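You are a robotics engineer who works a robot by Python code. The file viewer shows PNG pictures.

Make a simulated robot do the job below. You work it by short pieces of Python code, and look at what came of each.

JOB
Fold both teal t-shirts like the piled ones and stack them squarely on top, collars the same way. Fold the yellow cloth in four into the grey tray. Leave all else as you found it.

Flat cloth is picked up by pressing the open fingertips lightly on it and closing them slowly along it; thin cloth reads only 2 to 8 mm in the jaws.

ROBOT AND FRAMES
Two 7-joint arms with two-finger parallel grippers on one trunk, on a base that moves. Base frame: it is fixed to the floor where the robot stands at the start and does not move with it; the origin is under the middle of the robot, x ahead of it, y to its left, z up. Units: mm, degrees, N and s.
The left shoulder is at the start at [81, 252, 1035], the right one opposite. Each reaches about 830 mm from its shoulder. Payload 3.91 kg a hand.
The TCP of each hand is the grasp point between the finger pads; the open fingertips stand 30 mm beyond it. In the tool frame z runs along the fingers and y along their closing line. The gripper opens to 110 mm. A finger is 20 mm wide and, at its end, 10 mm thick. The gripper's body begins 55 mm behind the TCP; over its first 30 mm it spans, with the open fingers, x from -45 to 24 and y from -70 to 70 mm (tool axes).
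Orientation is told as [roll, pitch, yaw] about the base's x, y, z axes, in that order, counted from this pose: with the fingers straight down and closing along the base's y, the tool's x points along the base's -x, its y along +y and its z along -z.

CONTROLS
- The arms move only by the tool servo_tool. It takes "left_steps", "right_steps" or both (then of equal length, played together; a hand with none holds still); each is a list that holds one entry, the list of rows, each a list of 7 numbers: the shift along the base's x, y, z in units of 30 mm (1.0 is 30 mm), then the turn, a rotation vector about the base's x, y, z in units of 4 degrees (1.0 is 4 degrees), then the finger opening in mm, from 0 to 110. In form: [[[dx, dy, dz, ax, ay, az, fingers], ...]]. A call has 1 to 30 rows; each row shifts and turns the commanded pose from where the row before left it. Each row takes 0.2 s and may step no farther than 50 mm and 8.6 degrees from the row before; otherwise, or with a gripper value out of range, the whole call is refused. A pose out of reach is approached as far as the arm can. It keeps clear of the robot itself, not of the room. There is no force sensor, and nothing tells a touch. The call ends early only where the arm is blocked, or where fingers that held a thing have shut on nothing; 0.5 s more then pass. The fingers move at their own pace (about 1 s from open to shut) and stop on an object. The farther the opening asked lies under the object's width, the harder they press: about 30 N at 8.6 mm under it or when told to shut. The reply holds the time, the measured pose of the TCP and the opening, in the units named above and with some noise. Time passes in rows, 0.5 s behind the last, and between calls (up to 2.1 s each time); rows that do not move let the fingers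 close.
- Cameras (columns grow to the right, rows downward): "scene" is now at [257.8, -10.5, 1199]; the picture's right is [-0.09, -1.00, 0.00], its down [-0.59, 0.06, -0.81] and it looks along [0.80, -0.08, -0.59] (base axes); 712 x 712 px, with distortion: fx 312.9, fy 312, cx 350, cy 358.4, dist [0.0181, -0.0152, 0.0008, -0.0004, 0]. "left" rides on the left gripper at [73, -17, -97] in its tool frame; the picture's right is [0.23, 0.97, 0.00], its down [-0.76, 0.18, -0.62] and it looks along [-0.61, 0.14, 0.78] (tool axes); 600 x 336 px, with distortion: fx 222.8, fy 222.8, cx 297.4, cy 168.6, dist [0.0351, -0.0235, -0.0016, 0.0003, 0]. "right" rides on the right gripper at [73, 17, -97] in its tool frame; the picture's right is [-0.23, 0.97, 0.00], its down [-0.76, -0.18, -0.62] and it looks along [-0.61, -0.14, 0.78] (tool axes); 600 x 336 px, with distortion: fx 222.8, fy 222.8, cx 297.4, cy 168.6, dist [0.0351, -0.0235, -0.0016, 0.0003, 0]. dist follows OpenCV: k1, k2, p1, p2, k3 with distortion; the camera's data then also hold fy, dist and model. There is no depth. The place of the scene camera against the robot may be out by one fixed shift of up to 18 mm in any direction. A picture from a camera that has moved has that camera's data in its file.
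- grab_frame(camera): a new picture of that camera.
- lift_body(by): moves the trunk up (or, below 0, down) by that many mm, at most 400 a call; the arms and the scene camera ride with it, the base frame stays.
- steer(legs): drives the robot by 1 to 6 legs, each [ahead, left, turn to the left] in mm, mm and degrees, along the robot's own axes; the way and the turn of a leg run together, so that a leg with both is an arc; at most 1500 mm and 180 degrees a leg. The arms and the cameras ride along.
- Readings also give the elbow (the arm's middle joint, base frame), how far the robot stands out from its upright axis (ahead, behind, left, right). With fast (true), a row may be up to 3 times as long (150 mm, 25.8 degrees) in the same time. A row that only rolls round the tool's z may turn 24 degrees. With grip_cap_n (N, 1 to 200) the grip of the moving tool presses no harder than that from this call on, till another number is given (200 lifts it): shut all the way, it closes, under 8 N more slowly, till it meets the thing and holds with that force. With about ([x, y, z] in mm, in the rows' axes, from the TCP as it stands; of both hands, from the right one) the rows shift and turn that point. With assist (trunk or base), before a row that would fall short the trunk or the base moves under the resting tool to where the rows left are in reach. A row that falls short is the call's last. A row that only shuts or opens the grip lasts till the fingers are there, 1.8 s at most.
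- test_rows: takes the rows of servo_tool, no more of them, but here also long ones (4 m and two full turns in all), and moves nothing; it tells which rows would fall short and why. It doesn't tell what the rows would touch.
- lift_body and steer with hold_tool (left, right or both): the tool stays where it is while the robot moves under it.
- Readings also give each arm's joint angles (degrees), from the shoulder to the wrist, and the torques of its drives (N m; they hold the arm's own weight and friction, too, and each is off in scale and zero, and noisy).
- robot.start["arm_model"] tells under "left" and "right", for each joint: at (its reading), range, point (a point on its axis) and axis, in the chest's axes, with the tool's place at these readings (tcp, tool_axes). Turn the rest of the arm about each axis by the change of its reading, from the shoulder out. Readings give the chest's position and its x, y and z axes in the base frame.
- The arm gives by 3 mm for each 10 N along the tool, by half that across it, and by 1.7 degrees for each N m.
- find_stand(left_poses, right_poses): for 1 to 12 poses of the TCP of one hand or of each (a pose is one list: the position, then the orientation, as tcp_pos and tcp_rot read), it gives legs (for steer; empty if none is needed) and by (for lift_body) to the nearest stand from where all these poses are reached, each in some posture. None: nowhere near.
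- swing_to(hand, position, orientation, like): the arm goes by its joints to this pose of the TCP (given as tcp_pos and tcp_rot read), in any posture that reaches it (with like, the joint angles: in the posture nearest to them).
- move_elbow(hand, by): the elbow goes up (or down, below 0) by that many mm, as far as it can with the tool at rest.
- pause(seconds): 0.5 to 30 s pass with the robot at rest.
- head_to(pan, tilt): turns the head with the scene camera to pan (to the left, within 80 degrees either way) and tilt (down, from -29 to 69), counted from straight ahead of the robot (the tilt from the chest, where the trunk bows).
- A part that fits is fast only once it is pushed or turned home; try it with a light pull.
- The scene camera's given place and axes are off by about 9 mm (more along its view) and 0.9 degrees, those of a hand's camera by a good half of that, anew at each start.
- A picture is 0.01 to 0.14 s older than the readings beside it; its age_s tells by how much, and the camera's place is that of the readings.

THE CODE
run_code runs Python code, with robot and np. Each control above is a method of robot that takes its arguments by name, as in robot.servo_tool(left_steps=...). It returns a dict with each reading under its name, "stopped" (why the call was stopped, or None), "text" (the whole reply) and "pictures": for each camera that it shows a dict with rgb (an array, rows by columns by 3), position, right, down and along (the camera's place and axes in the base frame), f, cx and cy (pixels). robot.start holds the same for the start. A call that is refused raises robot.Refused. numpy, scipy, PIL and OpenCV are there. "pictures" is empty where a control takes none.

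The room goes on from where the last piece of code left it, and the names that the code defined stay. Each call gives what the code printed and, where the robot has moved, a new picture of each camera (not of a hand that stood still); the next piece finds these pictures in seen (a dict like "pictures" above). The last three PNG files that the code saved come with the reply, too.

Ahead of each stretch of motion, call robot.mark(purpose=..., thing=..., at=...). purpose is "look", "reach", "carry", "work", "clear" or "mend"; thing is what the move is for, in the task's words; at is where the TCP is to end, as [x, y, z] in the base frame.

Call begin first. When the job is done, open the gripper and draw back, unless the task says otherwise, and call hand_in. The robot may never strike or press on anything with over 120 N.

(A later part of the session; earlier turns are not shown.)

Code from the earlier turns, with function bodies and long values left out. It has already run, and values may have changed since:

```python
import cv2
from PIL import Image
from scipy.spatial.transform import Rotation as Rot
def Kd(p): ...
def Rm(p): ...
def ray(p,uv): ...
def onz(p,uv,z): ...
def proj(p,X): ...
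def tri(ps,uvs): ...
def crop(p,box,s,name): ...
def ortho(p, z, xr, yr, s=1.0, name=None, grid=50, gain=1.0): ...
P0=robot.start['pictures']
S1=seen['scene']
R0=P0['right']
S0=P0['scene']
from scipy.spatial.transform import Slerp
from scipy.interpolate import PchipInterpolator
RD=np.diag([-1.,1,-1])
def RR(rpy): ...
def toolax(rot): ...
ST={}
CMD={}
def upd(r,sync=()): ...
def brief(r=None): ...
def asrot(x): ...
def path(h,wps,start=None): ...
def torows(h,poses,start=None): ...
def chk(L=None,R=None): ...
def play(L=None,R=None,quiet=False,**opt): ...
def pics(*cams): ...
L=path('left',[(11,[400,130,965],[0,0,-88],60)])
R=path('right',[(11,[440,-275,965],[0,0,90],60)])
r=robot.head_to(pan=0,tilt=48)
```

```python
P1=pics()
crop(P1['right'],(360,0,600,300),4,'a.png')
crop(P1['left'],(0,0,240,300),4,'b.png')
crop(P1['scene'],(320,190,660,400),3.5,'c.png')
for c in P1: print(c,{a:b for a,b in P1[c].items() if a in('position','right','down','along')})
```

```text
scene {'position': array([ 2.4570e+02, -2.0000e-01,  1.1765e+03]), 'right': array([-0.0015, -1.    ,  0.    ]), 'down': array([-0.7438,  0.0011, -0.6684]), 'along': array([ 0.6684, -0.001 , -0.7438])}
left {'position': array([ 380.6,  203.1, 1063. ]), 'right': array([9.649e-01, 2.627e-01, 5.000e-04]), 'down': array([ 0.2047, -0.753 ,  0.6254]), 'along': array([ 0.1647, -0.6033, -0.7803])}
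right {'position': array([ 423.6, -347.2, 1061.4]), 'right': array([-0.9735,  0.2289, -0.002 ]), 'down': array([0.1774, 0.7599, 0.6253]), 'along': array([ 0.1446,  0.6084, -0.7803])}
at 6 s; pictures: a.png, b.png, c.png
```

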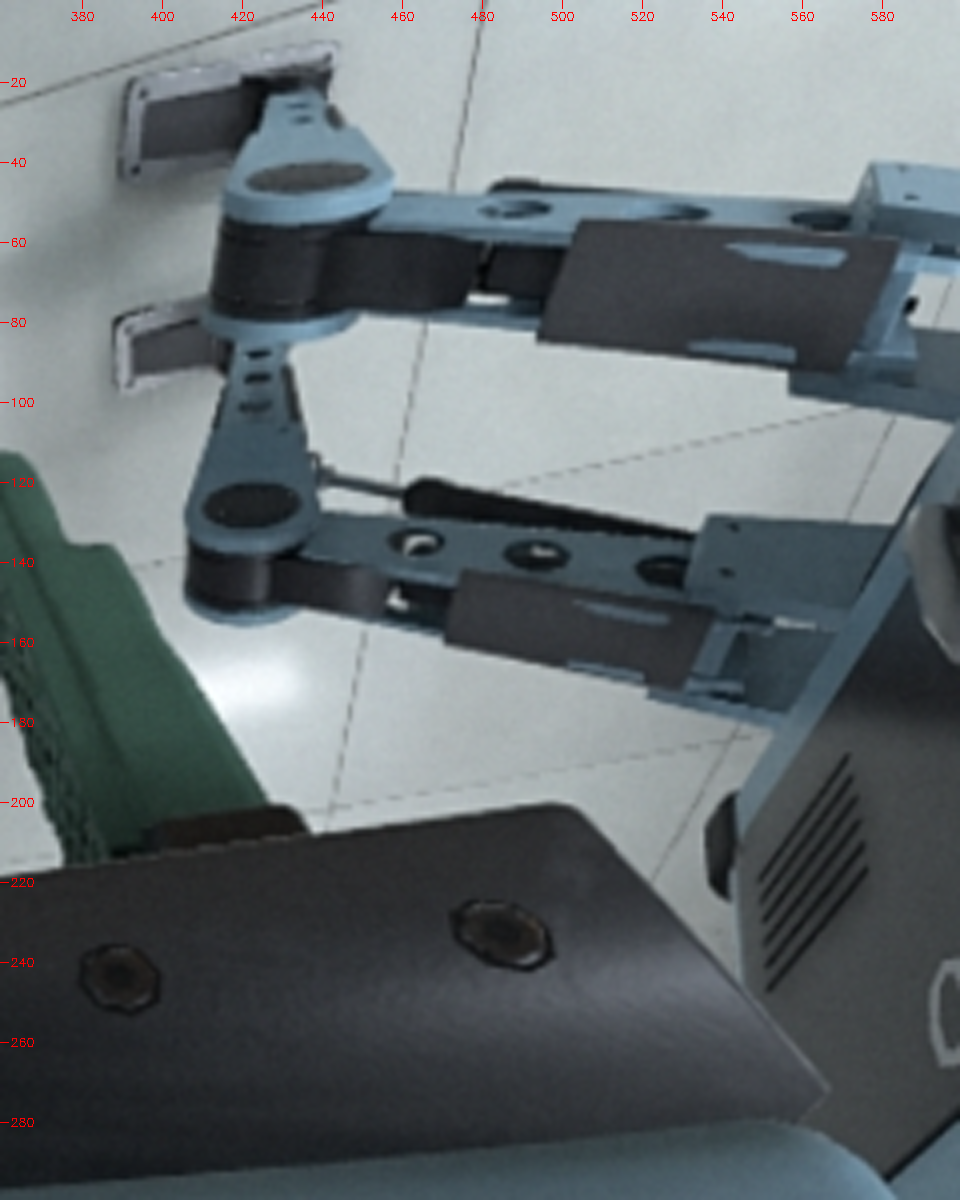

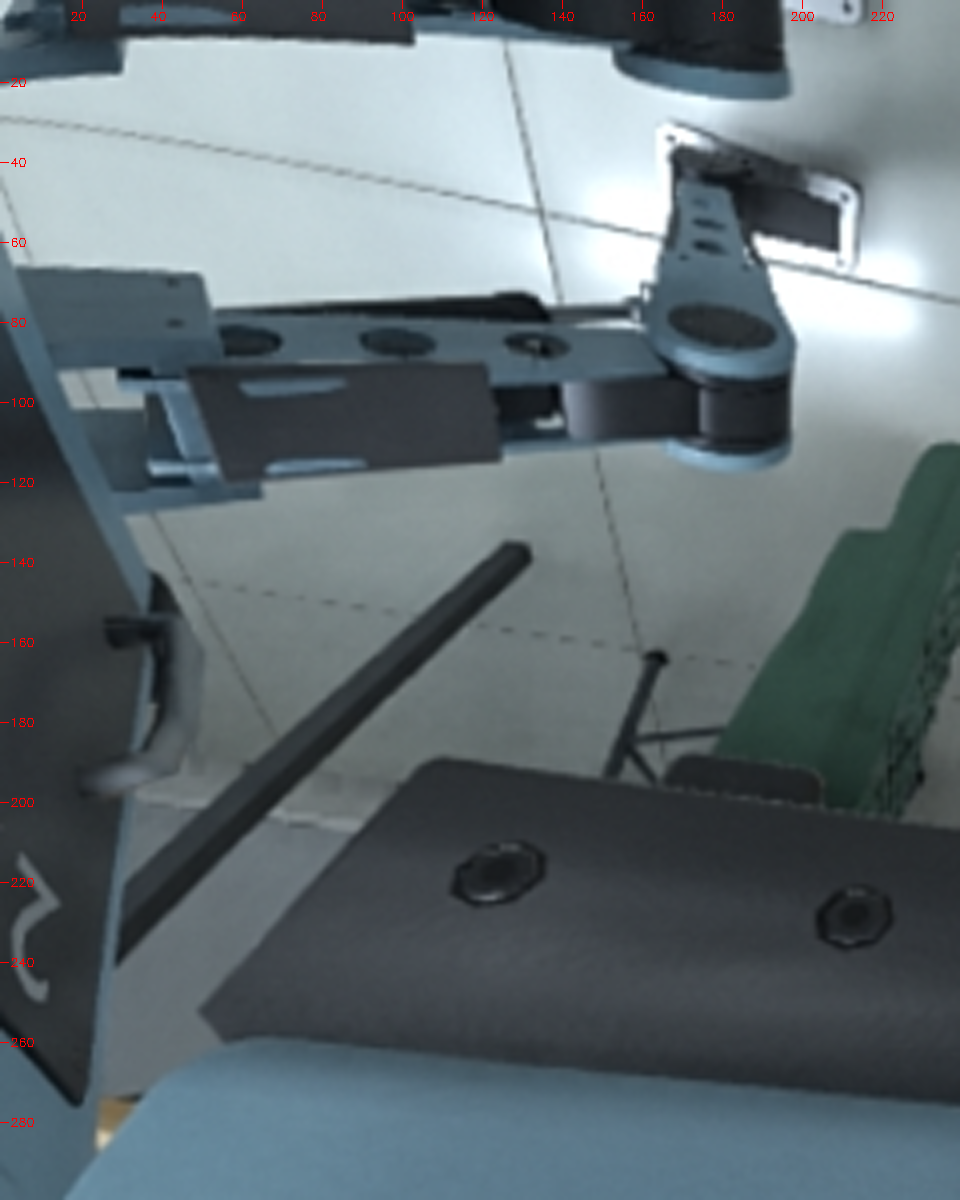

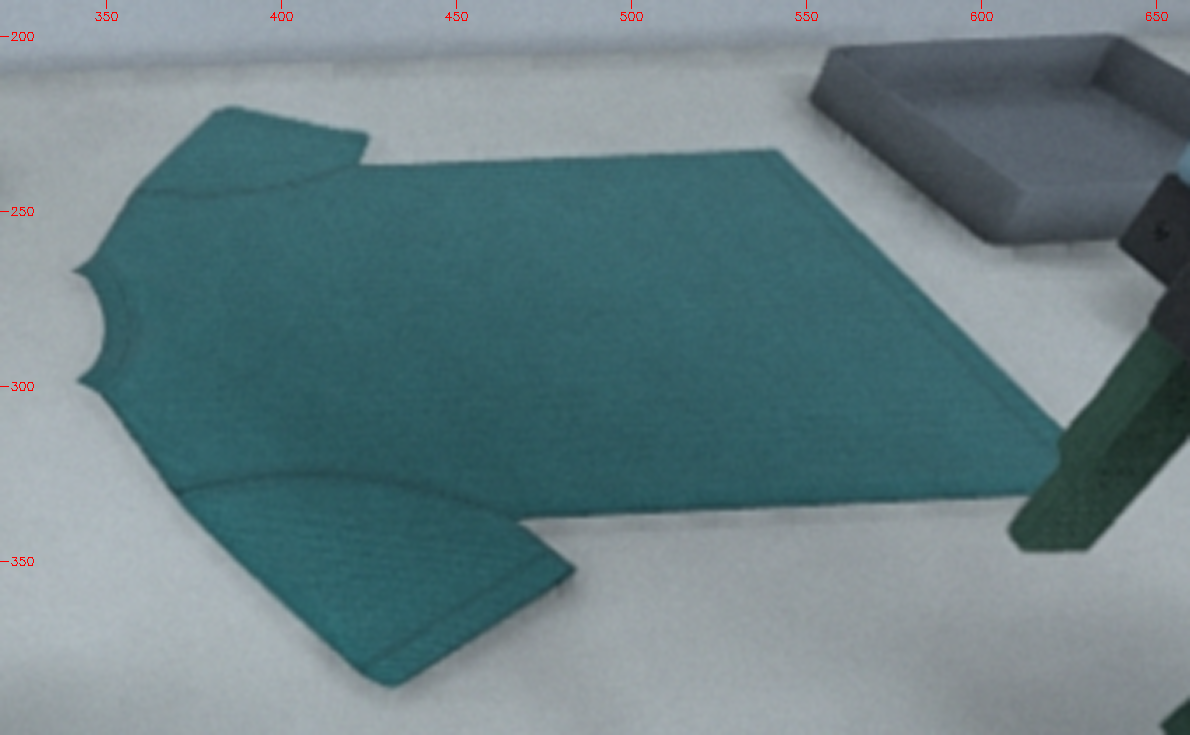

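```python
crop(P1['right'],(0,100,300,260),4,'a.png')
crop(P1['left'],(380,170,600,300),5,'b.png')
l,r_,s=P1['left'],P1['right'],P1['scene']
print('right knee front',tri([l,r_],[(197,103),(412,66)]))
print('right toe',tri([l,r_],[(212,57),(390,32)]))
print('thigh plate',tri([l,r_],[(124,115),(504,55)]),tri([l,r_],[(47,91),(572,92)]))
print('handle', tri([l,r_],[(45,175),(592,140)]))
print('near sleeve tip',tri([s,r_],[(431.5,386),(269.5,191)]))
print('near cuff',tri([s,r_],[(484,352.5),(203,147)]))
print('near armpit',tri([s,r_],[(468,338),(186,160)]))
print('neck near',tri([s,l],[(342,298.5),(476,196.5)]))
print('neck far',tri([s,l],[(340.5,267),(535,205.5)]))
print('floor',onz(s,[(548,561),(256,541),(700,653)],0),onz(l,[(129,137),(163,164)],0))
```

```text
right knee front (array([ 169.13767258, -123.69884534,  434.64857258]), [1.2813351645422142, 1.2813351645422126])
right toe (array([  86.01603089, -121.96555519,  -10.66385137]), [3.1465060166197043, 3.1465060166197194])
thigh plate (array([  34.52736916, -143.61318612,  550.08563942]), [0.6545138011229898, 0.6545138011230553]) (array([-53.72495352, -76.19590914, 630.57888907]), [4.5795749458802035, 4.579574945880286])
handle (array([  74.4559277 , -105.59172016,  807.34187243]), [0.8438654670193452, 0.8438654670194926])
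near sleeve tip (array([ 521.54390881, -119.00522459,  810.94946778]), [1.3006587972331605, 1.300658797233211])
near cuff (array([ 586.25250685, -214.94219428,  809.64036927]), [1.2160422550603185, 1.2160422550602468])
near armpit (array([ 621.78197644, -199.06323125,  807.26753705]), [1.2624427113480656, 1.262442711347795])
neck near (array([748.23396276,  14.85612438, 793.79017775]), [1.1259348700107144, 1.1259348700106167])
neck far (array([873.67130696,  20.39096189, 788.66096254]), [0.5098928201146973, 0.509892820114895])
floor [[ 433.35455841 -631.05373       0.        ]
 [ 491.34995307  309.46982027    0.        ]
 [ 192.88108969 -979.68075662    0.        ]] [[-335.21072169 -647.90230449    0.        ]
 [-177.27382942 -796.0007046     0.        ]]
at 6 s; pictures: a.png, b.png
```

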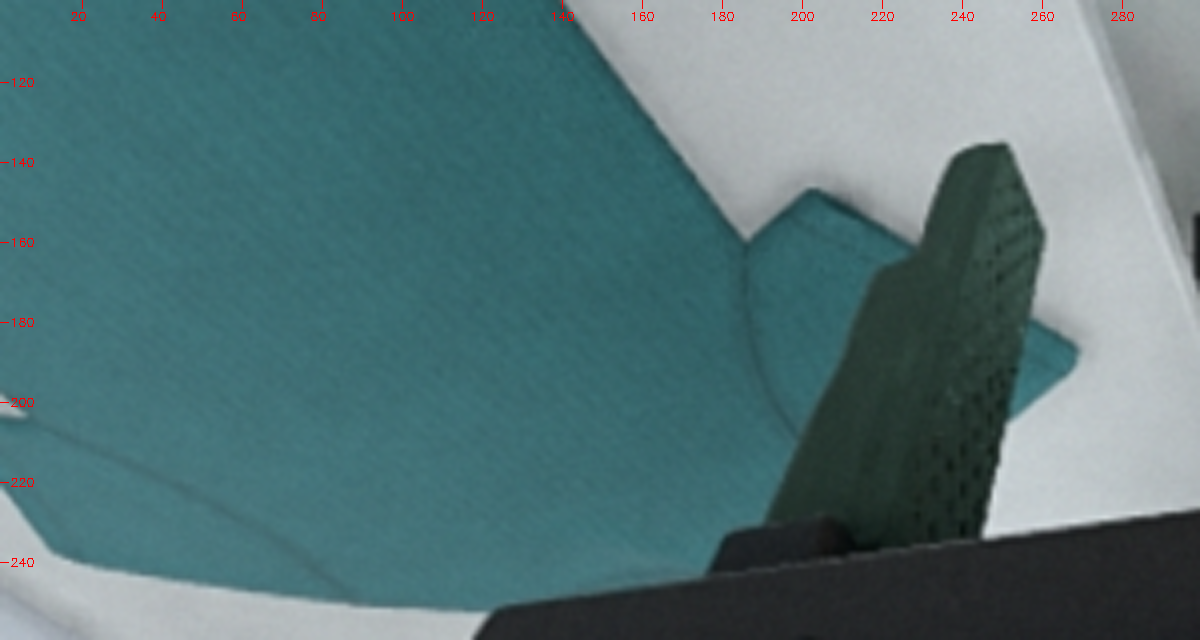

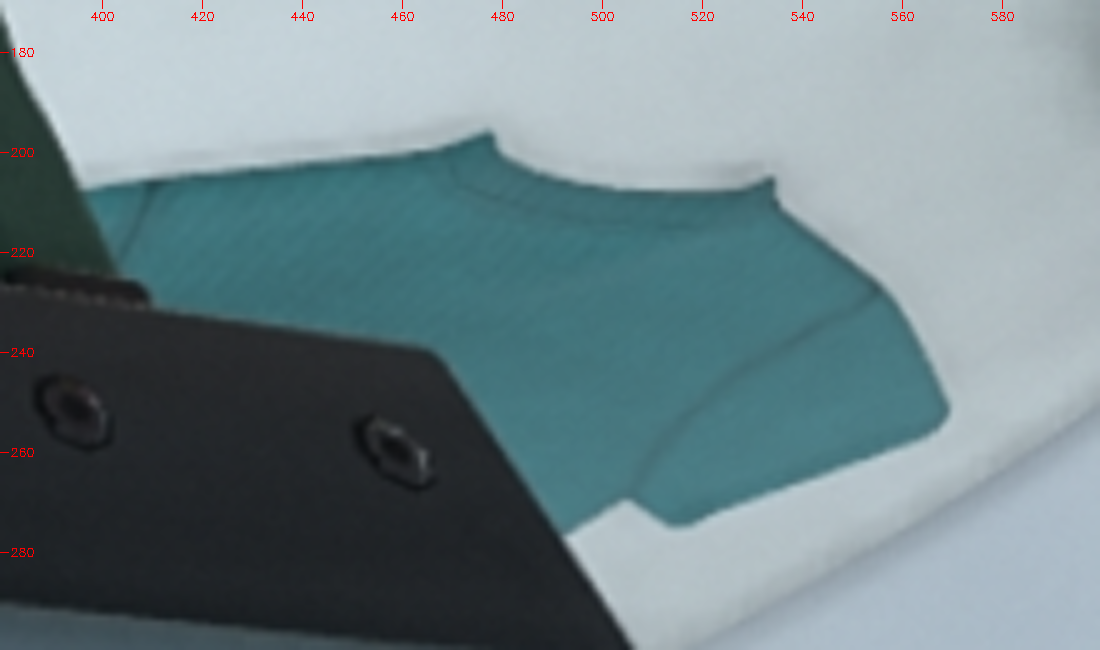

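```python
robot.mark(purpose="reach",thing="flat teal t-shirt",at=[570,-90,965])
r=robot.steer(legs=[[165,-215,0]]); upd(r,('left','right')); brief(r)
P2=pics()
ortho(P2['scene'],810,(420,1150),(-900,350),1.0,'a.png',50)
```

```text
left [564.3, -85.7, 965.5] [0.0, -0.1, -88.0] w 60.0 err [0. 0. 0.] q [134.9, 37.2, -79.2, 122.3, 107.0, -99.7, -0.5] tq [14.91, -0.41, 7.28, -2.68, 0.0, -0.01, -0.25] el [523.0, 214.0, 1095.1]
right [603.9, -490.1, 964.8] [-0.1, -0.2, 89.8] w 60.0 err [0. 0. 0.] q [129.2, 58.6, -74.1, 118.6, 102.7, -106.2, -27.6] tq [17.59, -2.53, 7.23, -0.59, 0.05, -0.06, 0.22] el [440.9, -735.8, 1060.9]
t 8.6 base [166.6, -217.1, -0.1] chest [228.6, -214.9, 1045.9] out [500.0, 320.0, 500.0, 590.0]
at 9 s; pictures: scene, right, left, a.png
```

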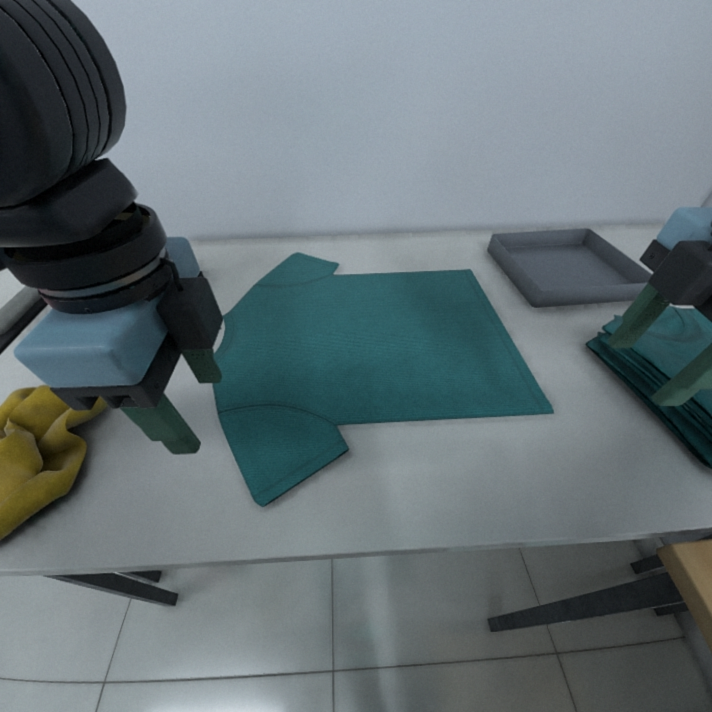

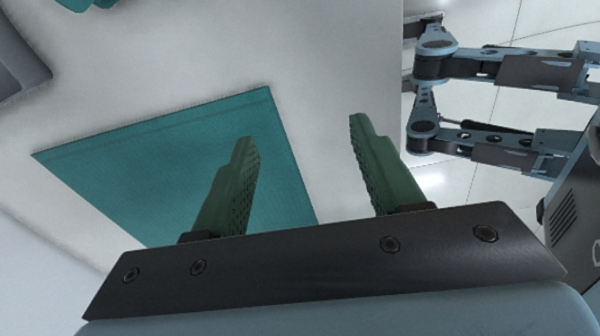

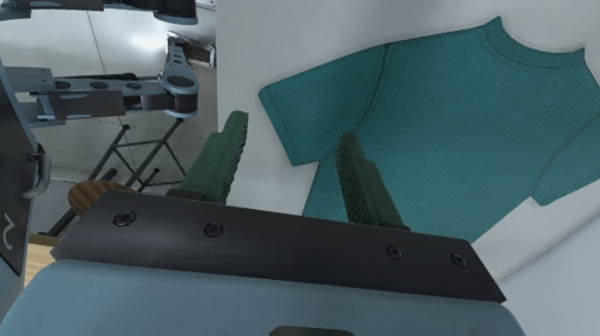

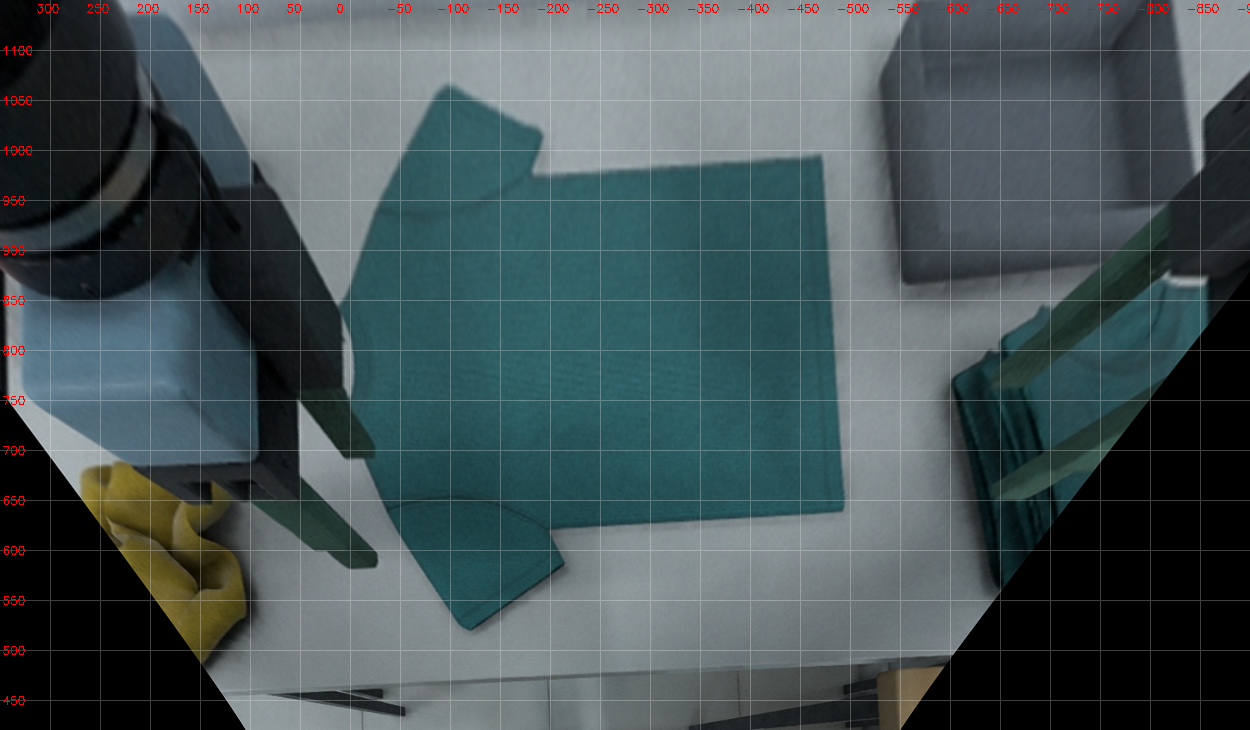

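```python
def tiles(items,name,rad=12,s=8,cols=6):
    ims=[]
    for lab,p,(u,v) in items:
        M=np.array([[1/s,0,u-rad],[0,1/s,v-rad]],np.float32)
        im=cv2.warpAffine(np.ascontiguousarray(p['rgb']),M,(2*rad*s,2*rad*s),flags=cv2.INTER_CUBIC|cv2.WARP_INVERSE_MAP)
        c=rad*s
        cv2.drawMarker(im,(c,c),(255,0,0),cv2.MARKER_CROSS,9,1)
        for k in range(-rad,rad+1,2):
            cv2.line(im,(c+k*s,2*c-4),(c+k*s,2*c),(255,255,0),1);cv2.line(im,(0,c+k*s),(4,c+k*s),(255,255,0),1)
        cv2.putText(im,lab,(6,12),0,0.42,(255,0,0),1); cv2.putText(im,'%.1f,%.1f'%(u,v),(6,26),0,0.42,(255,0,0),1)
        ims.append(im)
    while len(ims)%cols: ims.append(np.zeros_like(ims[0]))
    Image.fromarray(np.vstack([np.hstack(ims[i:i+cols]) for i in range(0,len(ims),cols)])).save(name)
V={'s0':P0['scene'],'r0':P0['right'],'l0':P0['left'],'sS':S1,'s1':P1['scene'],'r1':P1['right'],'l1':P1['left'],'s2':P2['scene'],'r2':P2['right'],'l2':P2['left']}
OB={'ncuff':{'r0':(274,193.5),'sS':(198,364),'s1':(484,352.3),'r1':(203,146.5),'s2':(348.5,450),'l2':(293,166)},
'narm':{'r0':(288,206),'s1':(468,338),'r1':(186,160),'s2':(337,425),'l2':(318.5,161)},
'nhem':{'sS':(292,274),'s2':(553,412.5),'r2':(268,85.5)},
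'fhem':{'sS':(181,234.5),'s1':(541.5,232.5),'s2':(470.5,269),'r2':(30,155)},
'farm':{'s0':(388.5,314),'s1':(422,236.5),'l1':(505,269),'s2':(333.5,274.5),'l2':(530,196.5)},
'nneck':{'s0':(315,377),'s1':(342,298.3),'l1':(478,195.7),'l2':(500,15)},
'fneck':{'s0':(313.5,345.3),'s1':(340.5,267),'l1':(534.5,205),'l2':(584,46)},
'nsh':{'s1':(371,330.3),'l1':(411,206),'s2':(218.5,413),'l2':(388,43.5)},
'tab':{'s0':(27.5,553.5),'l0':(405.5,119.5),'s1':(86,434)}}
it=[(k+' '+v,V[v],uv) for k in OB for v,uv in OB[k].items()]
tiles(it[:20],'a.png',cols=5); tiles(it[20:],'b.png',cols=5)
```

```text
at 9 s; pictures: a.png, b.png
```

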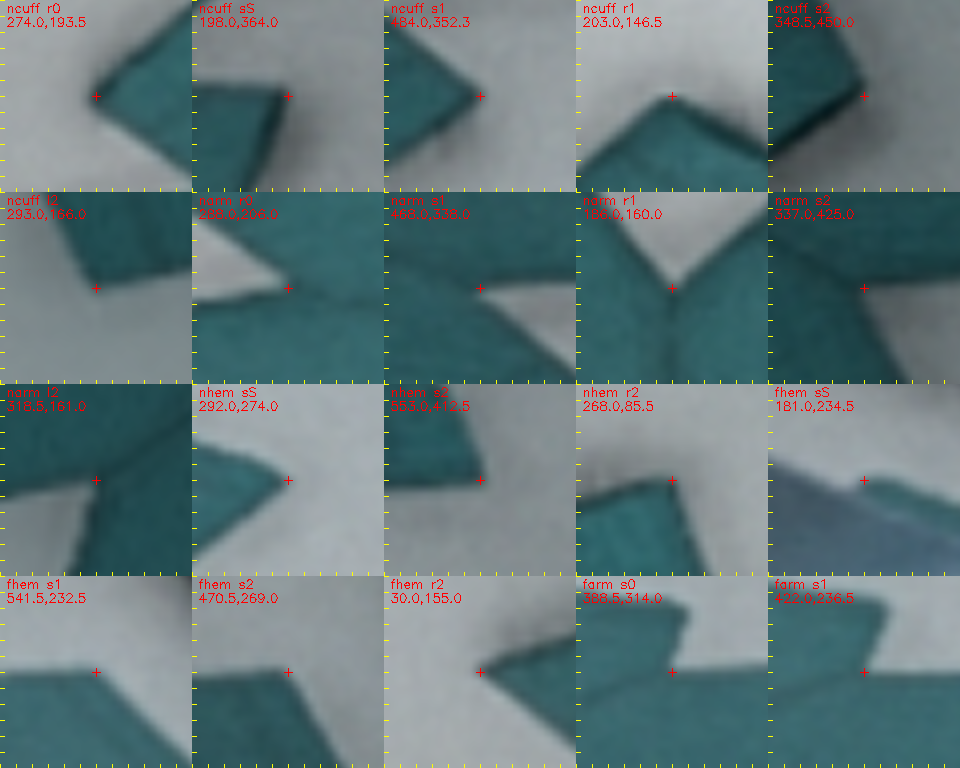

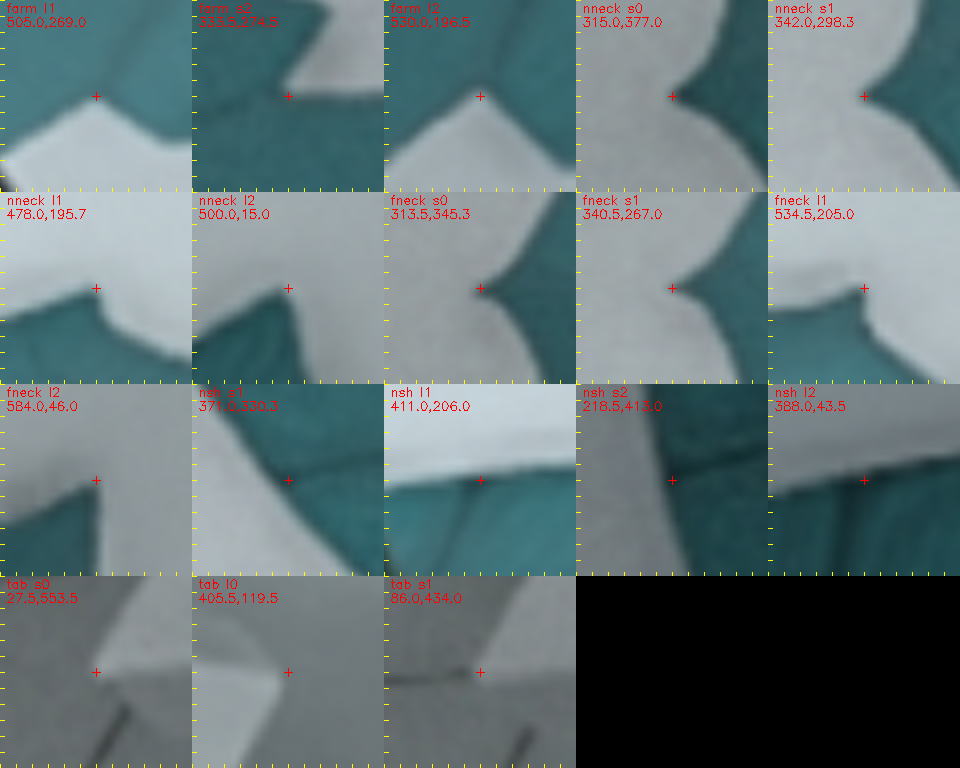

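```python
from scipy.optimize import least_squares
OB['ncuff'].update({'r0':(273.3,193.5),'sS':(197.7,363),'s2':(348.7,448.7)})
OB['nhem']['s2']=(553.8,413.2); OB['farm'].update({'s2':(332.6,274.2),'l2':(530,195.7)}); OB['nneck']['l2']=(499.5,15.2)
OB['nsh']={'s1':(369.8,330),'l1':(410.6,205.4),'s2':(217.3,412.3),'l2':(386.4,42.8)}
OB['tab'].update({'l0':(404.8,120.2),'s1':(85,434),'s0':(27,553.5)})
def corr(p,c):
    q=dict(p); M=Rm(p); M2=M@Rot.from_rotvec(np.radians(c[3:6])).as_matrix()
    q['position']=np.array(p['position'])+M@c[:3]; q['right'],q['down'],q['along']=M2.T
    return q
def ba(OB,V,flat=None):
    names=list(OB); vs=list(V)
    x0=np.r_[np.zeros(18),810.,np.zeros(3*len(vs)),np.concatenate([onz(V[list(OB[k])[0]],OB[k][list(OB[k])[0]],810)[0] for k in names])]
    def cams(x):
        C={'s':x[0:6],'l':x[6:12],'r':x[12:18]}; out={}
        for i,v in enumerate(vs):
            q=corr(V[v],C[v[0]]); q['position']=q['position']+x[19+3*i:22+3*i]; out[v]=q
        return out
    def f(x):
        cs=cams(x); X=x[19+3*len(vs):].reshape(-1,3); res=[]
        for k,Xk in zip(names,X):
            for v,uv in OB[k].items(): res+=list((proj(cs[v],Xk)[0]-uv)/0.6)
            if k=='tab': res.append((Xk[2]-(x[18]-4))/1.5)
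            elif flat is None or k in flat: res.append((Xk[2]-x[18])/1.5)
        res+=list(x[0:3]/7)+list(x[3:6]/0.6)+list(x[6:9]/3.5)+list(x[9:12]/0.4)+list(x[12:15]/3.5)+list(x[15:18]/0.4)
        for i,v in enumerate(vs): res+=list(x[19+3*i:22+3*i]/(1.0 if v[0]=='s' else 2.0))
        return np.array(res)
    s=least_squares(f,x0); cov=np.linalg.inv(s.jac.T@s.jac)
    print('cost',2*s.cost,len(s.fun)-len(x0),'z',s.x[18],'+-',np.sqrt(cov[18,18]))
    print(np.round(s.x[:18].reshape(3,6),2)); print(np.round(s.x[19:19+3*len(vs)].reshape(-1,3),1).tolist())
    X=dict(zip(names,s.x[19+3*len(vs):].reshape(-1,3)))
    for k in X: print(k,np.round(X[k],1))
    return {'scene':s.x[0:6],'left':s.x[6:12],'right':s.x[12:18]},X,s.x[18]
CAL,LM,ZS=ba(OB,V)
```

```text
cost 27.804478737621423 57 z 803.9757641806613 +- 2.9952828144761323
[[ 1.77  6.63  6.43  0.88 -0.68  0.44]
 [ 2.09  1.34 -2.82 -0.14 -0.16  0.51]
 [-2.07  1.87  0.3  -0.18  0.   -0.08]]
[[-0.6, 0.3, -0.5], [0.8, -0.9, 1.0], [-0.9, 1.7, 0.7], [0.1, 0.2, 0.2], [0.5, -0.5, -0.1], [0.3, -0.3, -0.1], [-0.6, -0.9, 0.6], [0.4, 0.0, -0.0], [-0.5, -0.1, -0.6], [-0.4, 0.3, -0.3]]
ncuff [ 592.2 -211.   804.2]
narm [ 627.3 -194.6  803.1]
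nhem [ 642.  -485.5  804.5]
fhem [1003.8 -469.1  803.7]
farm [ 991.3 -175.   803.3]
nneck [741.9  18.3 803.9]
fneck [855.1  23.7 804.3]
nsh [647.2 -31.  804.6]
tab [454.1 351.5 800.2]
at 9 s; pictures: none, as the robot has not moved
```

```python
def cp(P): return {c:corr(P[c],CAL[c]) for c in P}
S1c=corr(S1,CAL['scene']);R0c=corr(P0['right'],CAL['right']);P2c=cp(P2)
for n,a,b in [('white near',(369,211),(11,262)),('white far',(347,201.5),(39,282)),('yel far',(331.5,214.5),(63,276)),('yel near',(356,223),(30,256)),('far right',(318,191),(73,303))]:
    print(n,tri([S1c,R0c],[a,b]))
ortho(S1c,845,(500,900),(-900,-500),2.2,'a.png',50)
ortho(R0c,845,(500,900),(-900,-500),2.2,'b.png',50)
ortho(P2c['scene'],804,(480,1130),(-540,100),1.6,'c.png',50)
```

```text
white near (array([ 606.10595368, -730.47167101,  858.46778167]), [1.98858244715974, 1.9885824471595301])
white far (array([ 688.22527246, -756.15310762,  854.71362361]), [2.522834148733001, 2.5228341487332853])
yel far (array([ 673.79755839, -672.41941869,  854.83240923]), [2.2519429237233113, 2.251942923723244])
yel near (array([ 589.83259043, -651.92302289,  862.70353149]), [1.9931812853599715, 1.9931812853603035])
far right (array([ 795.8808943 , -773.29610374,  853.77555193]), [3.2607827933119324, 3.260782793312112])
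at 9 s; pictures: a.png, b.png, c.png
```

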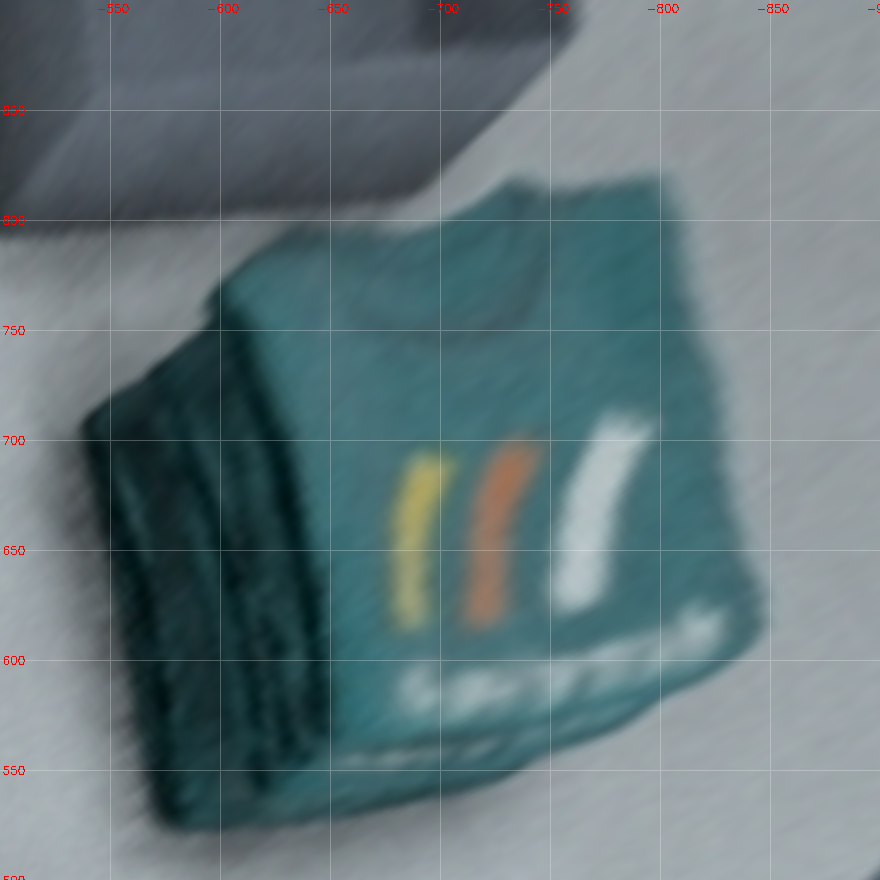

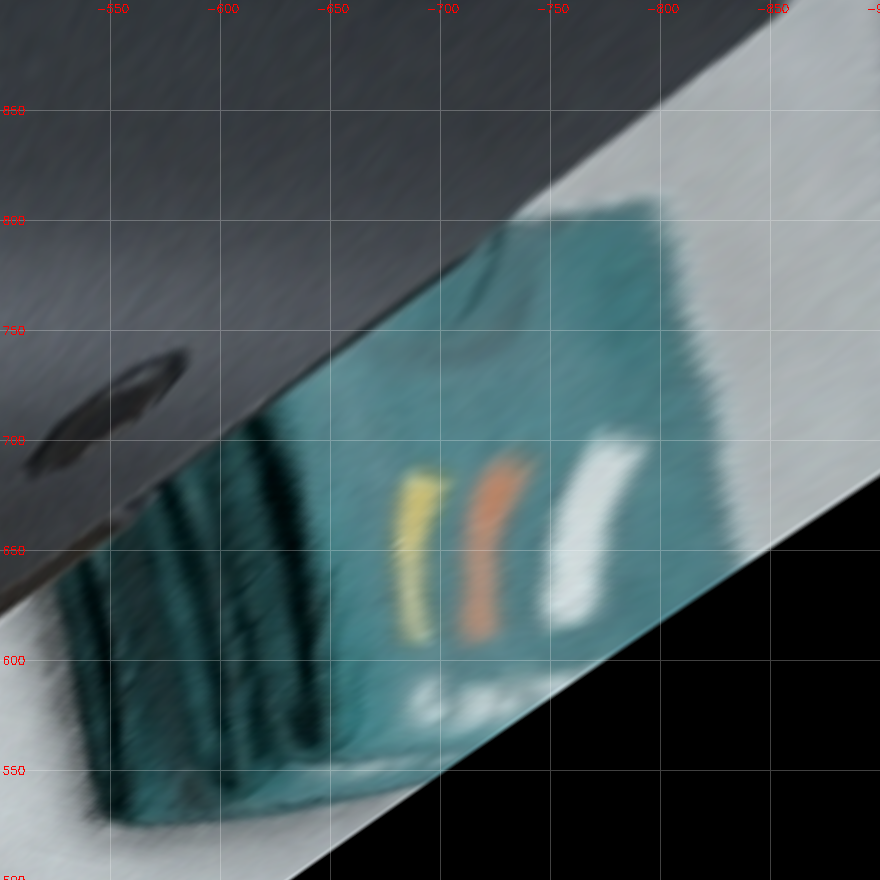

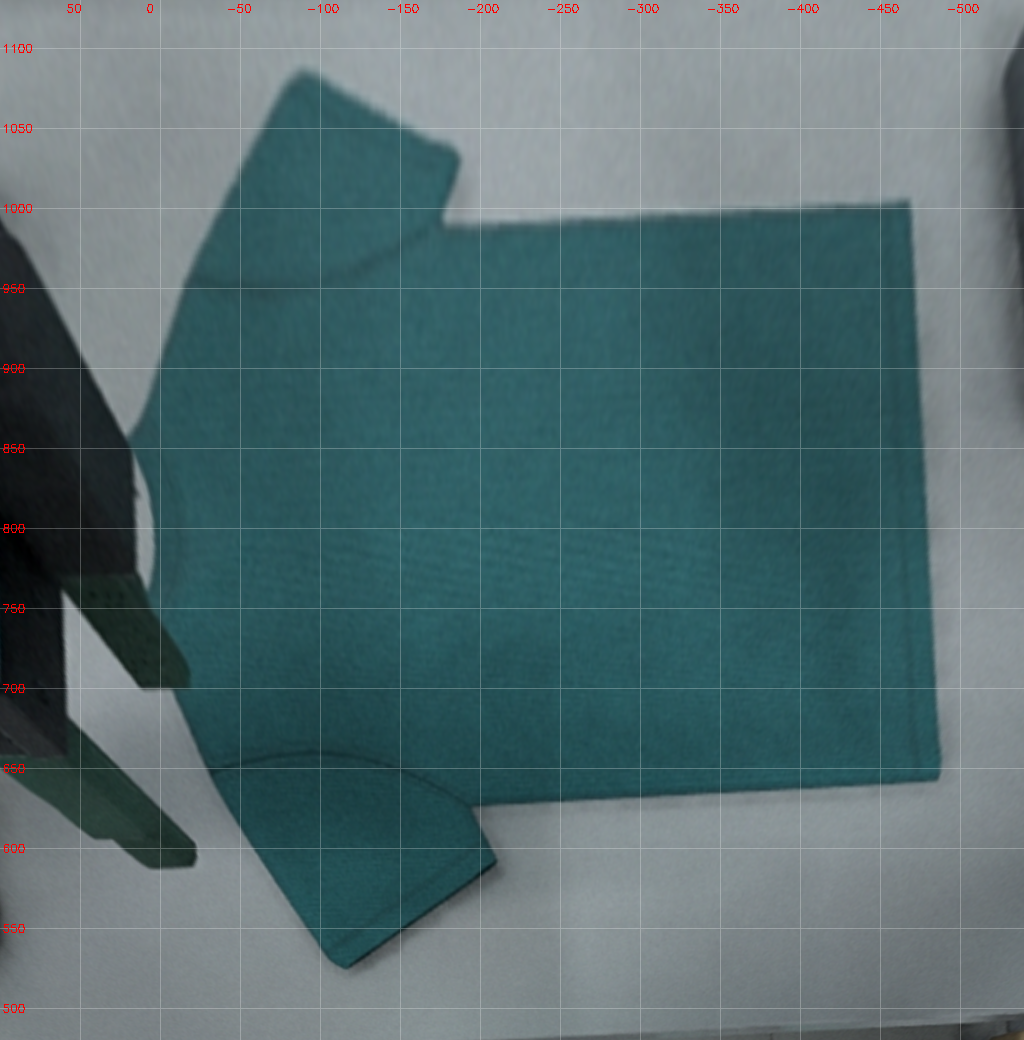

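```python
AM=robot.start['arm_model']
def fk(h,q,st=None):
    st=st or ST
    m=AM[h];Rc=np.eye(3);pc=np.zeros(3);pts=[];axs=[]
    for i in range(7):
        a=np.array(m['axis'][i]);a/=np.linalg.norm(a);p=np.array(m['point'][i])
        pts.append(Rc@p+pc);axs.append(Rc@a)
        Ri=Rot.from_rotvec(a*np.radians(q[i]-m['at'][i])).as_matrix()
        pc=Rc@(p-Ri@p)+pc;Rc=Rc@Ri
    tcp=Rc@np.array(m['tcp'])+pc;T=Rc@np.array(m['tool_axes']).T
    C=np.array(st['chest axes']).T;c=np.array(st['chest position'])
    return C@tcp+c,C@T,np.array([C@p+c for p in pts]),np.array([C@a for a in axs])
def jac(h):
    tcp,T,pts,axs=fk(h,ST[h+'_joint angles'])
    return np.array([np.cross(a,(tcp+30*T[:,2]-p)/1000) for a,p in zip(axs,pts)])
TQ0={}
def tare():
    for h in('left','right'): TQ0[h]=np.array(ST[h+'_joint torques'])
def force():
    for h in('left','right'):
        d=np.array(ST[h+'_joint torques'])-TQ0[h];J=jac(h);w=1/np.array([.6,.5,.3,.3,.1,.1,.1])
        F=np.linalg.lstsq(J*w[:,None],-d*w,rcond=None)[0]
        print(h,'F on hand',np.round(F,1),'dtq',np.round(d,2))
print(fk('left',ST['left_joint angles'])[0],fk('right',ST['right_joint angles'])[0])
L=path('left',[(5,[561,-120,846],[0,0,-87.2],40)])
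R=path('right',[(5,[670,-467,846],[0,0,92.8],40)])
chk(L,R)
robot.mark(purpose="reach",thing="flat teal t-shirt, near sleeve and hem corner",at=[561,-120,846])
r=play(L,R); tare()
P3=pics();P3c=cp(P3)
```

```text
[564.33385997 -85.58368446 965.53037555] [ 603.79867624 -490.20196542  965.15792915]
left 5 max step 24.9 max turn 0.16
right 5 max step 27.6 max turn 0.6
every row is in reach
left [561.3, -121.2, 845.6] [-0.2, 0.2, -87.1] w 40.1 err [ 0.3 -1.2 -0.4] q [123.2, 31.9, -89.6, 124.1, 89.9, -90.6, 5.2] tq [15.76, 0.43, 8.17, -0.44, 0.11, -0.1, -0.17] el [545.0, 185.9, 1034.0]
right [669.8, -467.7, 845.2] [0.1, -0.2, 92.8] w 40.1 err [-0.2 -0.7 -0.8] q [117.4, 51.0, -82.0, 108.0, 87.3, -94.0, -36.3] tq [19.61, -0.22, 8.14, 1.32, -0.02, 0.05, 0.23] el [477.0, -708.1, 1015.0]
t 10.2 base [166.8, -217.4, -0.1] chest [228.8, -215.5, 1047.5] out [560.0, 320.0, 460.0, 560.0]
at 10 s; pictures: scene, right, left
```

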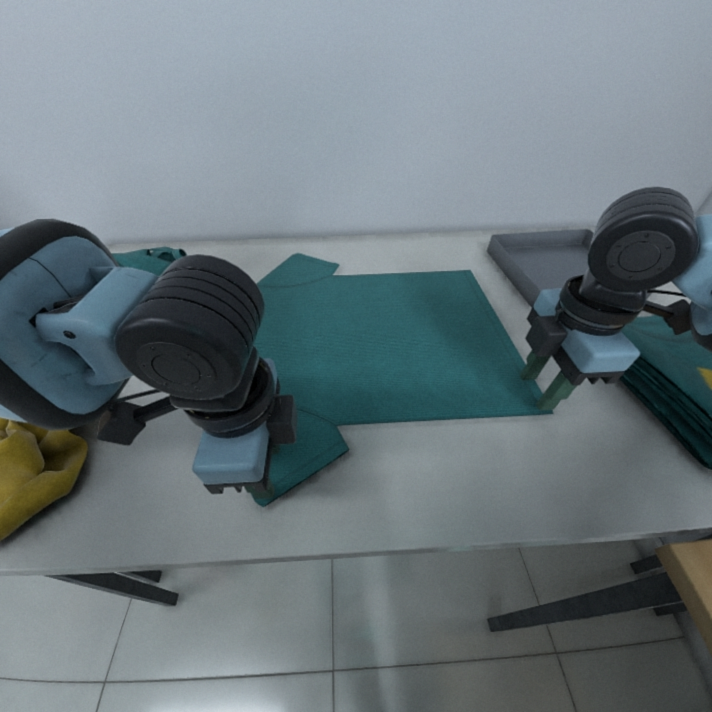

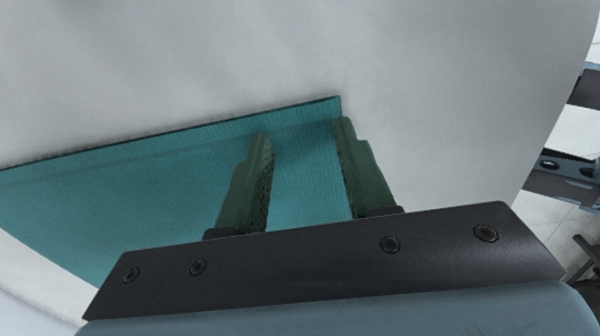

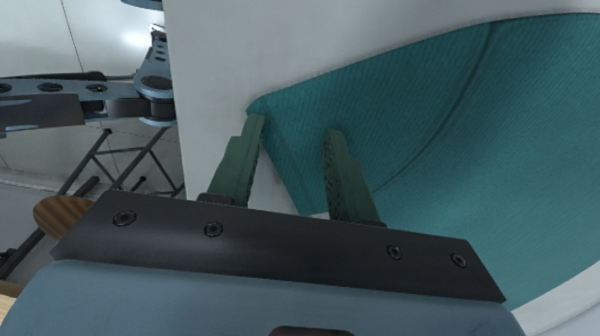

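```python
crop(P3['right'],(220,80,400,200),6,'a.png')
crop(P3['left'],(210,70,390,230),5,'b.png')
print(tri([P2c['right'],P3c['right']],[(268,85.5),(339.7,95.5)]))
print(tri([P2c['left'],P3c['left']],[(386.4,42.8),(491.5,22)]))
def tips(h,w=None,pose=None):
    p=np.array(ST[h+'_tcp_pos']) if pose is None else pose[0];T=toolax(ST[h+'_tcp_rot'] if pose is None else pose[1]);w=ST[h+'_grip_width'] if w is None else w
    return np.array([p+T@[x,s*(w/2+d),30] for s in(1,-1) for x,d in((10,0),(10,10),(-10,0))])
print(proj(P3c['right'],tips('right')).round(1)); print(proj(P3c['left'],tips('left')).round(1))
```

```text
(array([ 642.69737685, -484.70693299,  805.82360077]), [0.7909693778143415, 0.7909693778141341])
(array([649.78500694, -32.38047564, 799.56673439]), [0.5557604108223243, 0.5557604108223507])
[[330.4 111.9]
 [346.9 108.3]
 [334.4 139.5]
 [267.7 125.3]
 [252.8 128.4]
 [276.6 150.8]]
[[327.1 127.5]
 [341.6 130.4]
 [318.6 152.1]
 [266.2 115.1]
 [250.2 111.8]
 [262.4 141.7]]
at 10 s; pictures: a.png, b.png
```

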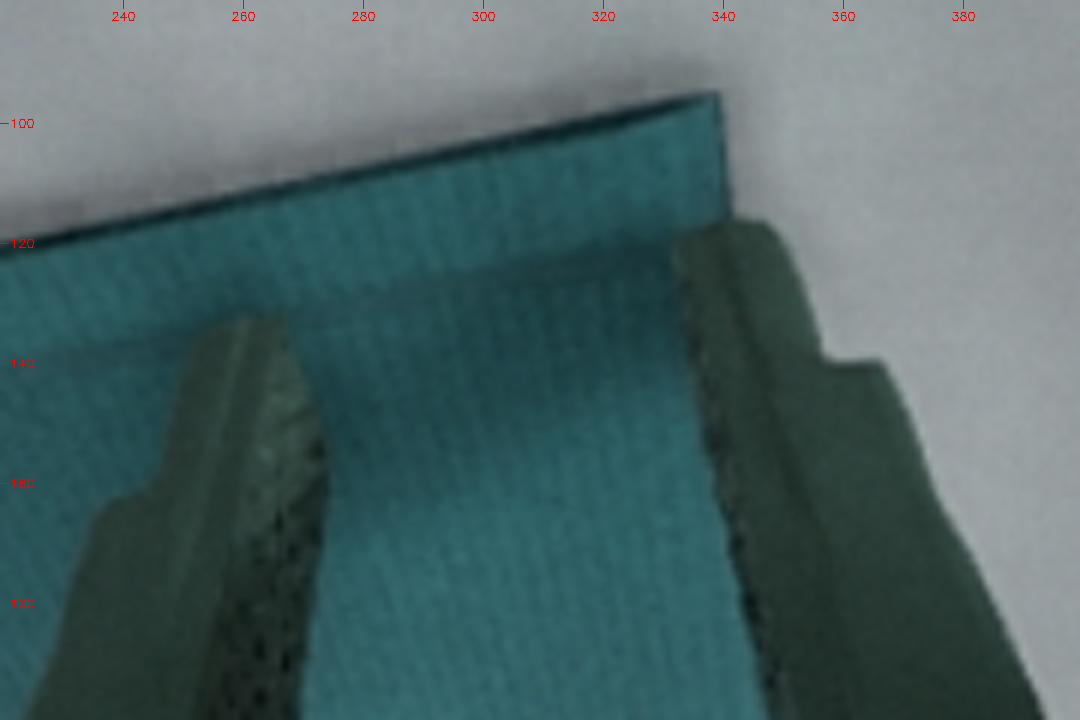

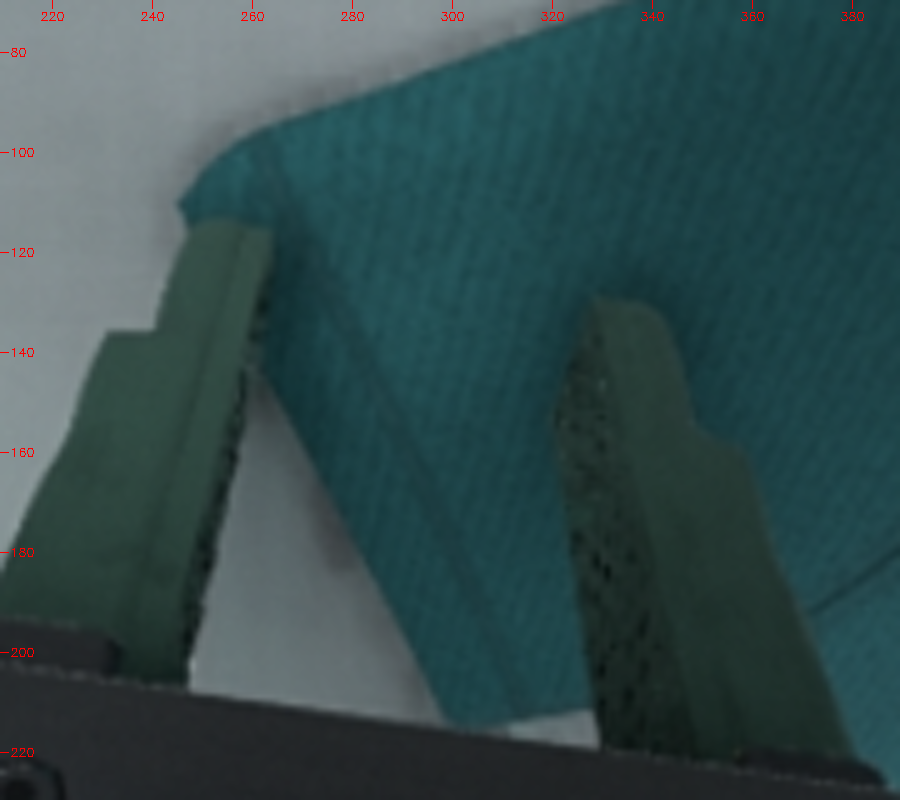

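```python
def dz(h,d,n=1):
    p,q,g=CMD[h]; return path(h,[(n,p+[0,0,d],None,None)])
r=play(dz('left',-11,2),dz('right',-11,2)); force()
r=play(dz('left',-3),dz('right',-3)); force()
```

```text
left [561.5, -121.0, 835.2] [-0.2, 0.2, -87.1] w 40.1 err [ 0.5 -1.   0.2] q [122.1, 31.9, -90.4, 124.1, 88.3, -90.0, 5.2] tq [14.34, 0.29, 7.59, -0.98, -0.07, -0.02, -0.27] el [544.1, 186.0, 1028.0]
right [670.4, -467.8, 834.8] [0.0, -0.2, 92.8] w 40.1 err [ 0.4 -0.8 -0.2] q [116.3, 51.0, -82.4, 107.9, 86.2, -93.0, -36.3] tq [19.3, -1.06, 7.71, 0.89, 0.01, 0.07, 0.18] el [476.0, -708.0, 1010.2]
t 11.0 base [166.9, -217.4, -0.1] chest [229.0, -215.5, 1047.5] out [560.0, 320.0, 460.0, 560.0]
left F on hand [-0.9  0.5  3.2] dtq [-1.42 -0.14 -0.58 -0.54 -0.18  0.08 -0.1 ]
right F on hand [-0.2 -0.2  1.3] dtq [-0.31 -0.84 -0.43 -0.43  0.03  0.02 -0.05]
left [561.6, -121.2, 832.0] [-0.2, 0.2, -87.1] w 40.1 err [ 0.6 -1.2  0. ] q [121.8, 31.9, -90.6, 124.0, 87.9, -89.7, 5.2] tq [14.93, -0.54, 7.72, -0.33, 0.11, -0.11, -0.24] el [544.0, 185.9, 1026.0]
right [670.4, -467.8, 831.9] [0.0, -0.2, 92.8] w 40.0 err [ 0.4 -0.8 -0.1] q [115.9, 51.0, -82.5, 107.9, 85.9, -92.7, -36.3] tq [19.75, -0.71, 7.74, 1.3, 0.16, -0.08, 0.21] el [475.8, -707.9, 1008.9]
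t 11.5 base [166.9, -217.4, -0.1] chest [229.0, -215.5, 1047.5] out [560.0, 320.0, 460.0, 560.0]
left F on hand [0.2 0.2 1.7] dtq [-0.83 -0.97 -0.45  0.11  0.   -0.01 -0.07]
right F on hand [ 0.9 -0.   0.3] dtq [ 0.14 -0.49 -0.4  -0.02  0.18 -0.13 -0.02]
at 12 s; pictures: scene, right, left
```

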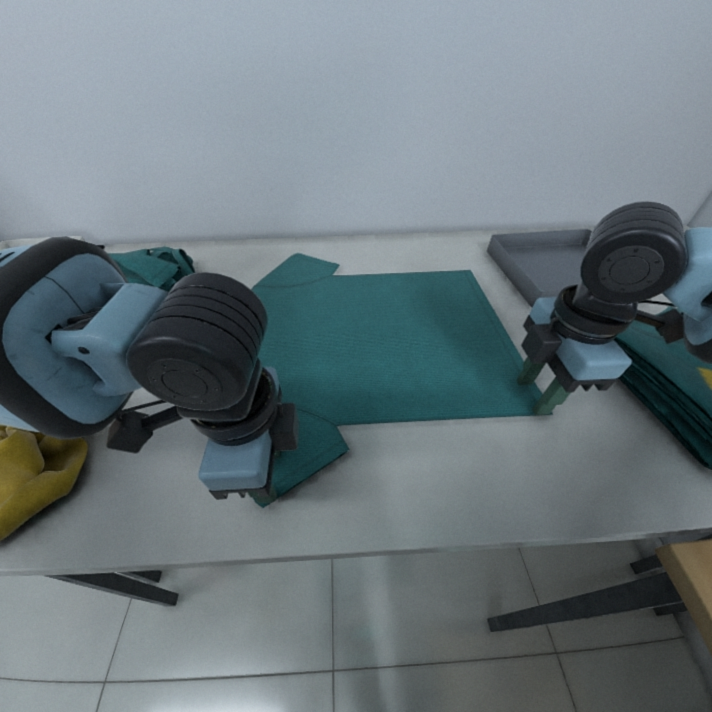

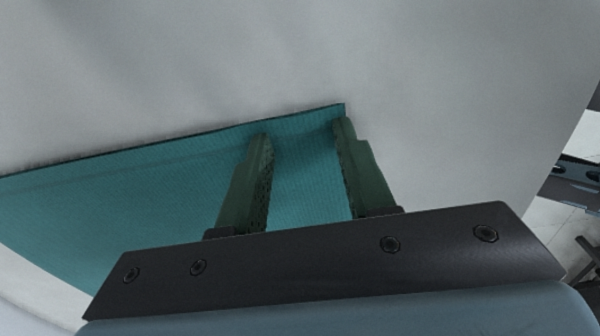

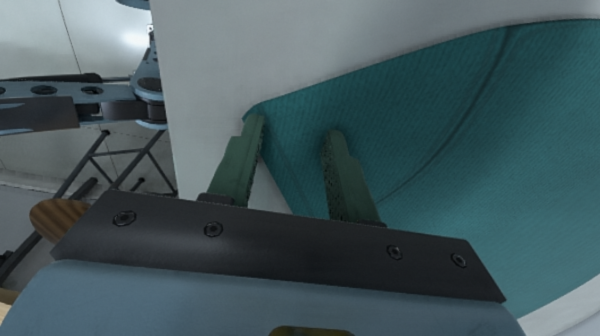

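```python
r=play(dz('left',-3),dz('right',-3)); force()
P=pics('left','right')
crop(P['right'],(220,80,400,200),5,'a.png')
crop(P['left'],(210,70,390,190),5,'b.png')
```

```text
left [561.4, -121.3, 831.5] [-0.1, 0.2, -87.1] w 40.1 err [ 0.4 -1.3  2.5] q [121.6, 31.9, -90.7, 124.0, 87.6, -89.7, 5.2] tq [13.12, -0.16, 6.03, -0.65, 0.11, 0.04, -0.18] el [544.1, 185.9, 1025.1]
right [670.3, -467.8, 831.4] [-0.1, -0.2, 92.8] w 40.0 err [ 0.3 -0.8  2.4] q [115.8, 51.0, -82.5, 107.9, 85.7, -92.6, -36.3] tq [16.97, -0.38, 6.46, 1.48, 0.21, 0.17, 0.21] el [476.1, -708.3, 1007.8]
t 11.9 base [166.9, -217.4, -0.1] chest [228.5, -215.5, 1047.6] out [560.0, 320.0, 460.0, 560.0]
left F on hand [0.  0.7 7.8] dtq [-2.64 -0.59 -2.14 -0.21  0.    0.14 -0.01]
right F on hand [ 0.5 -1.   5.3] dtq [-2.64 -0.16 -1.68  0.16  0.23  0.12 -0.02]
at 12 s; pictures: scene, a.png, b.png
```

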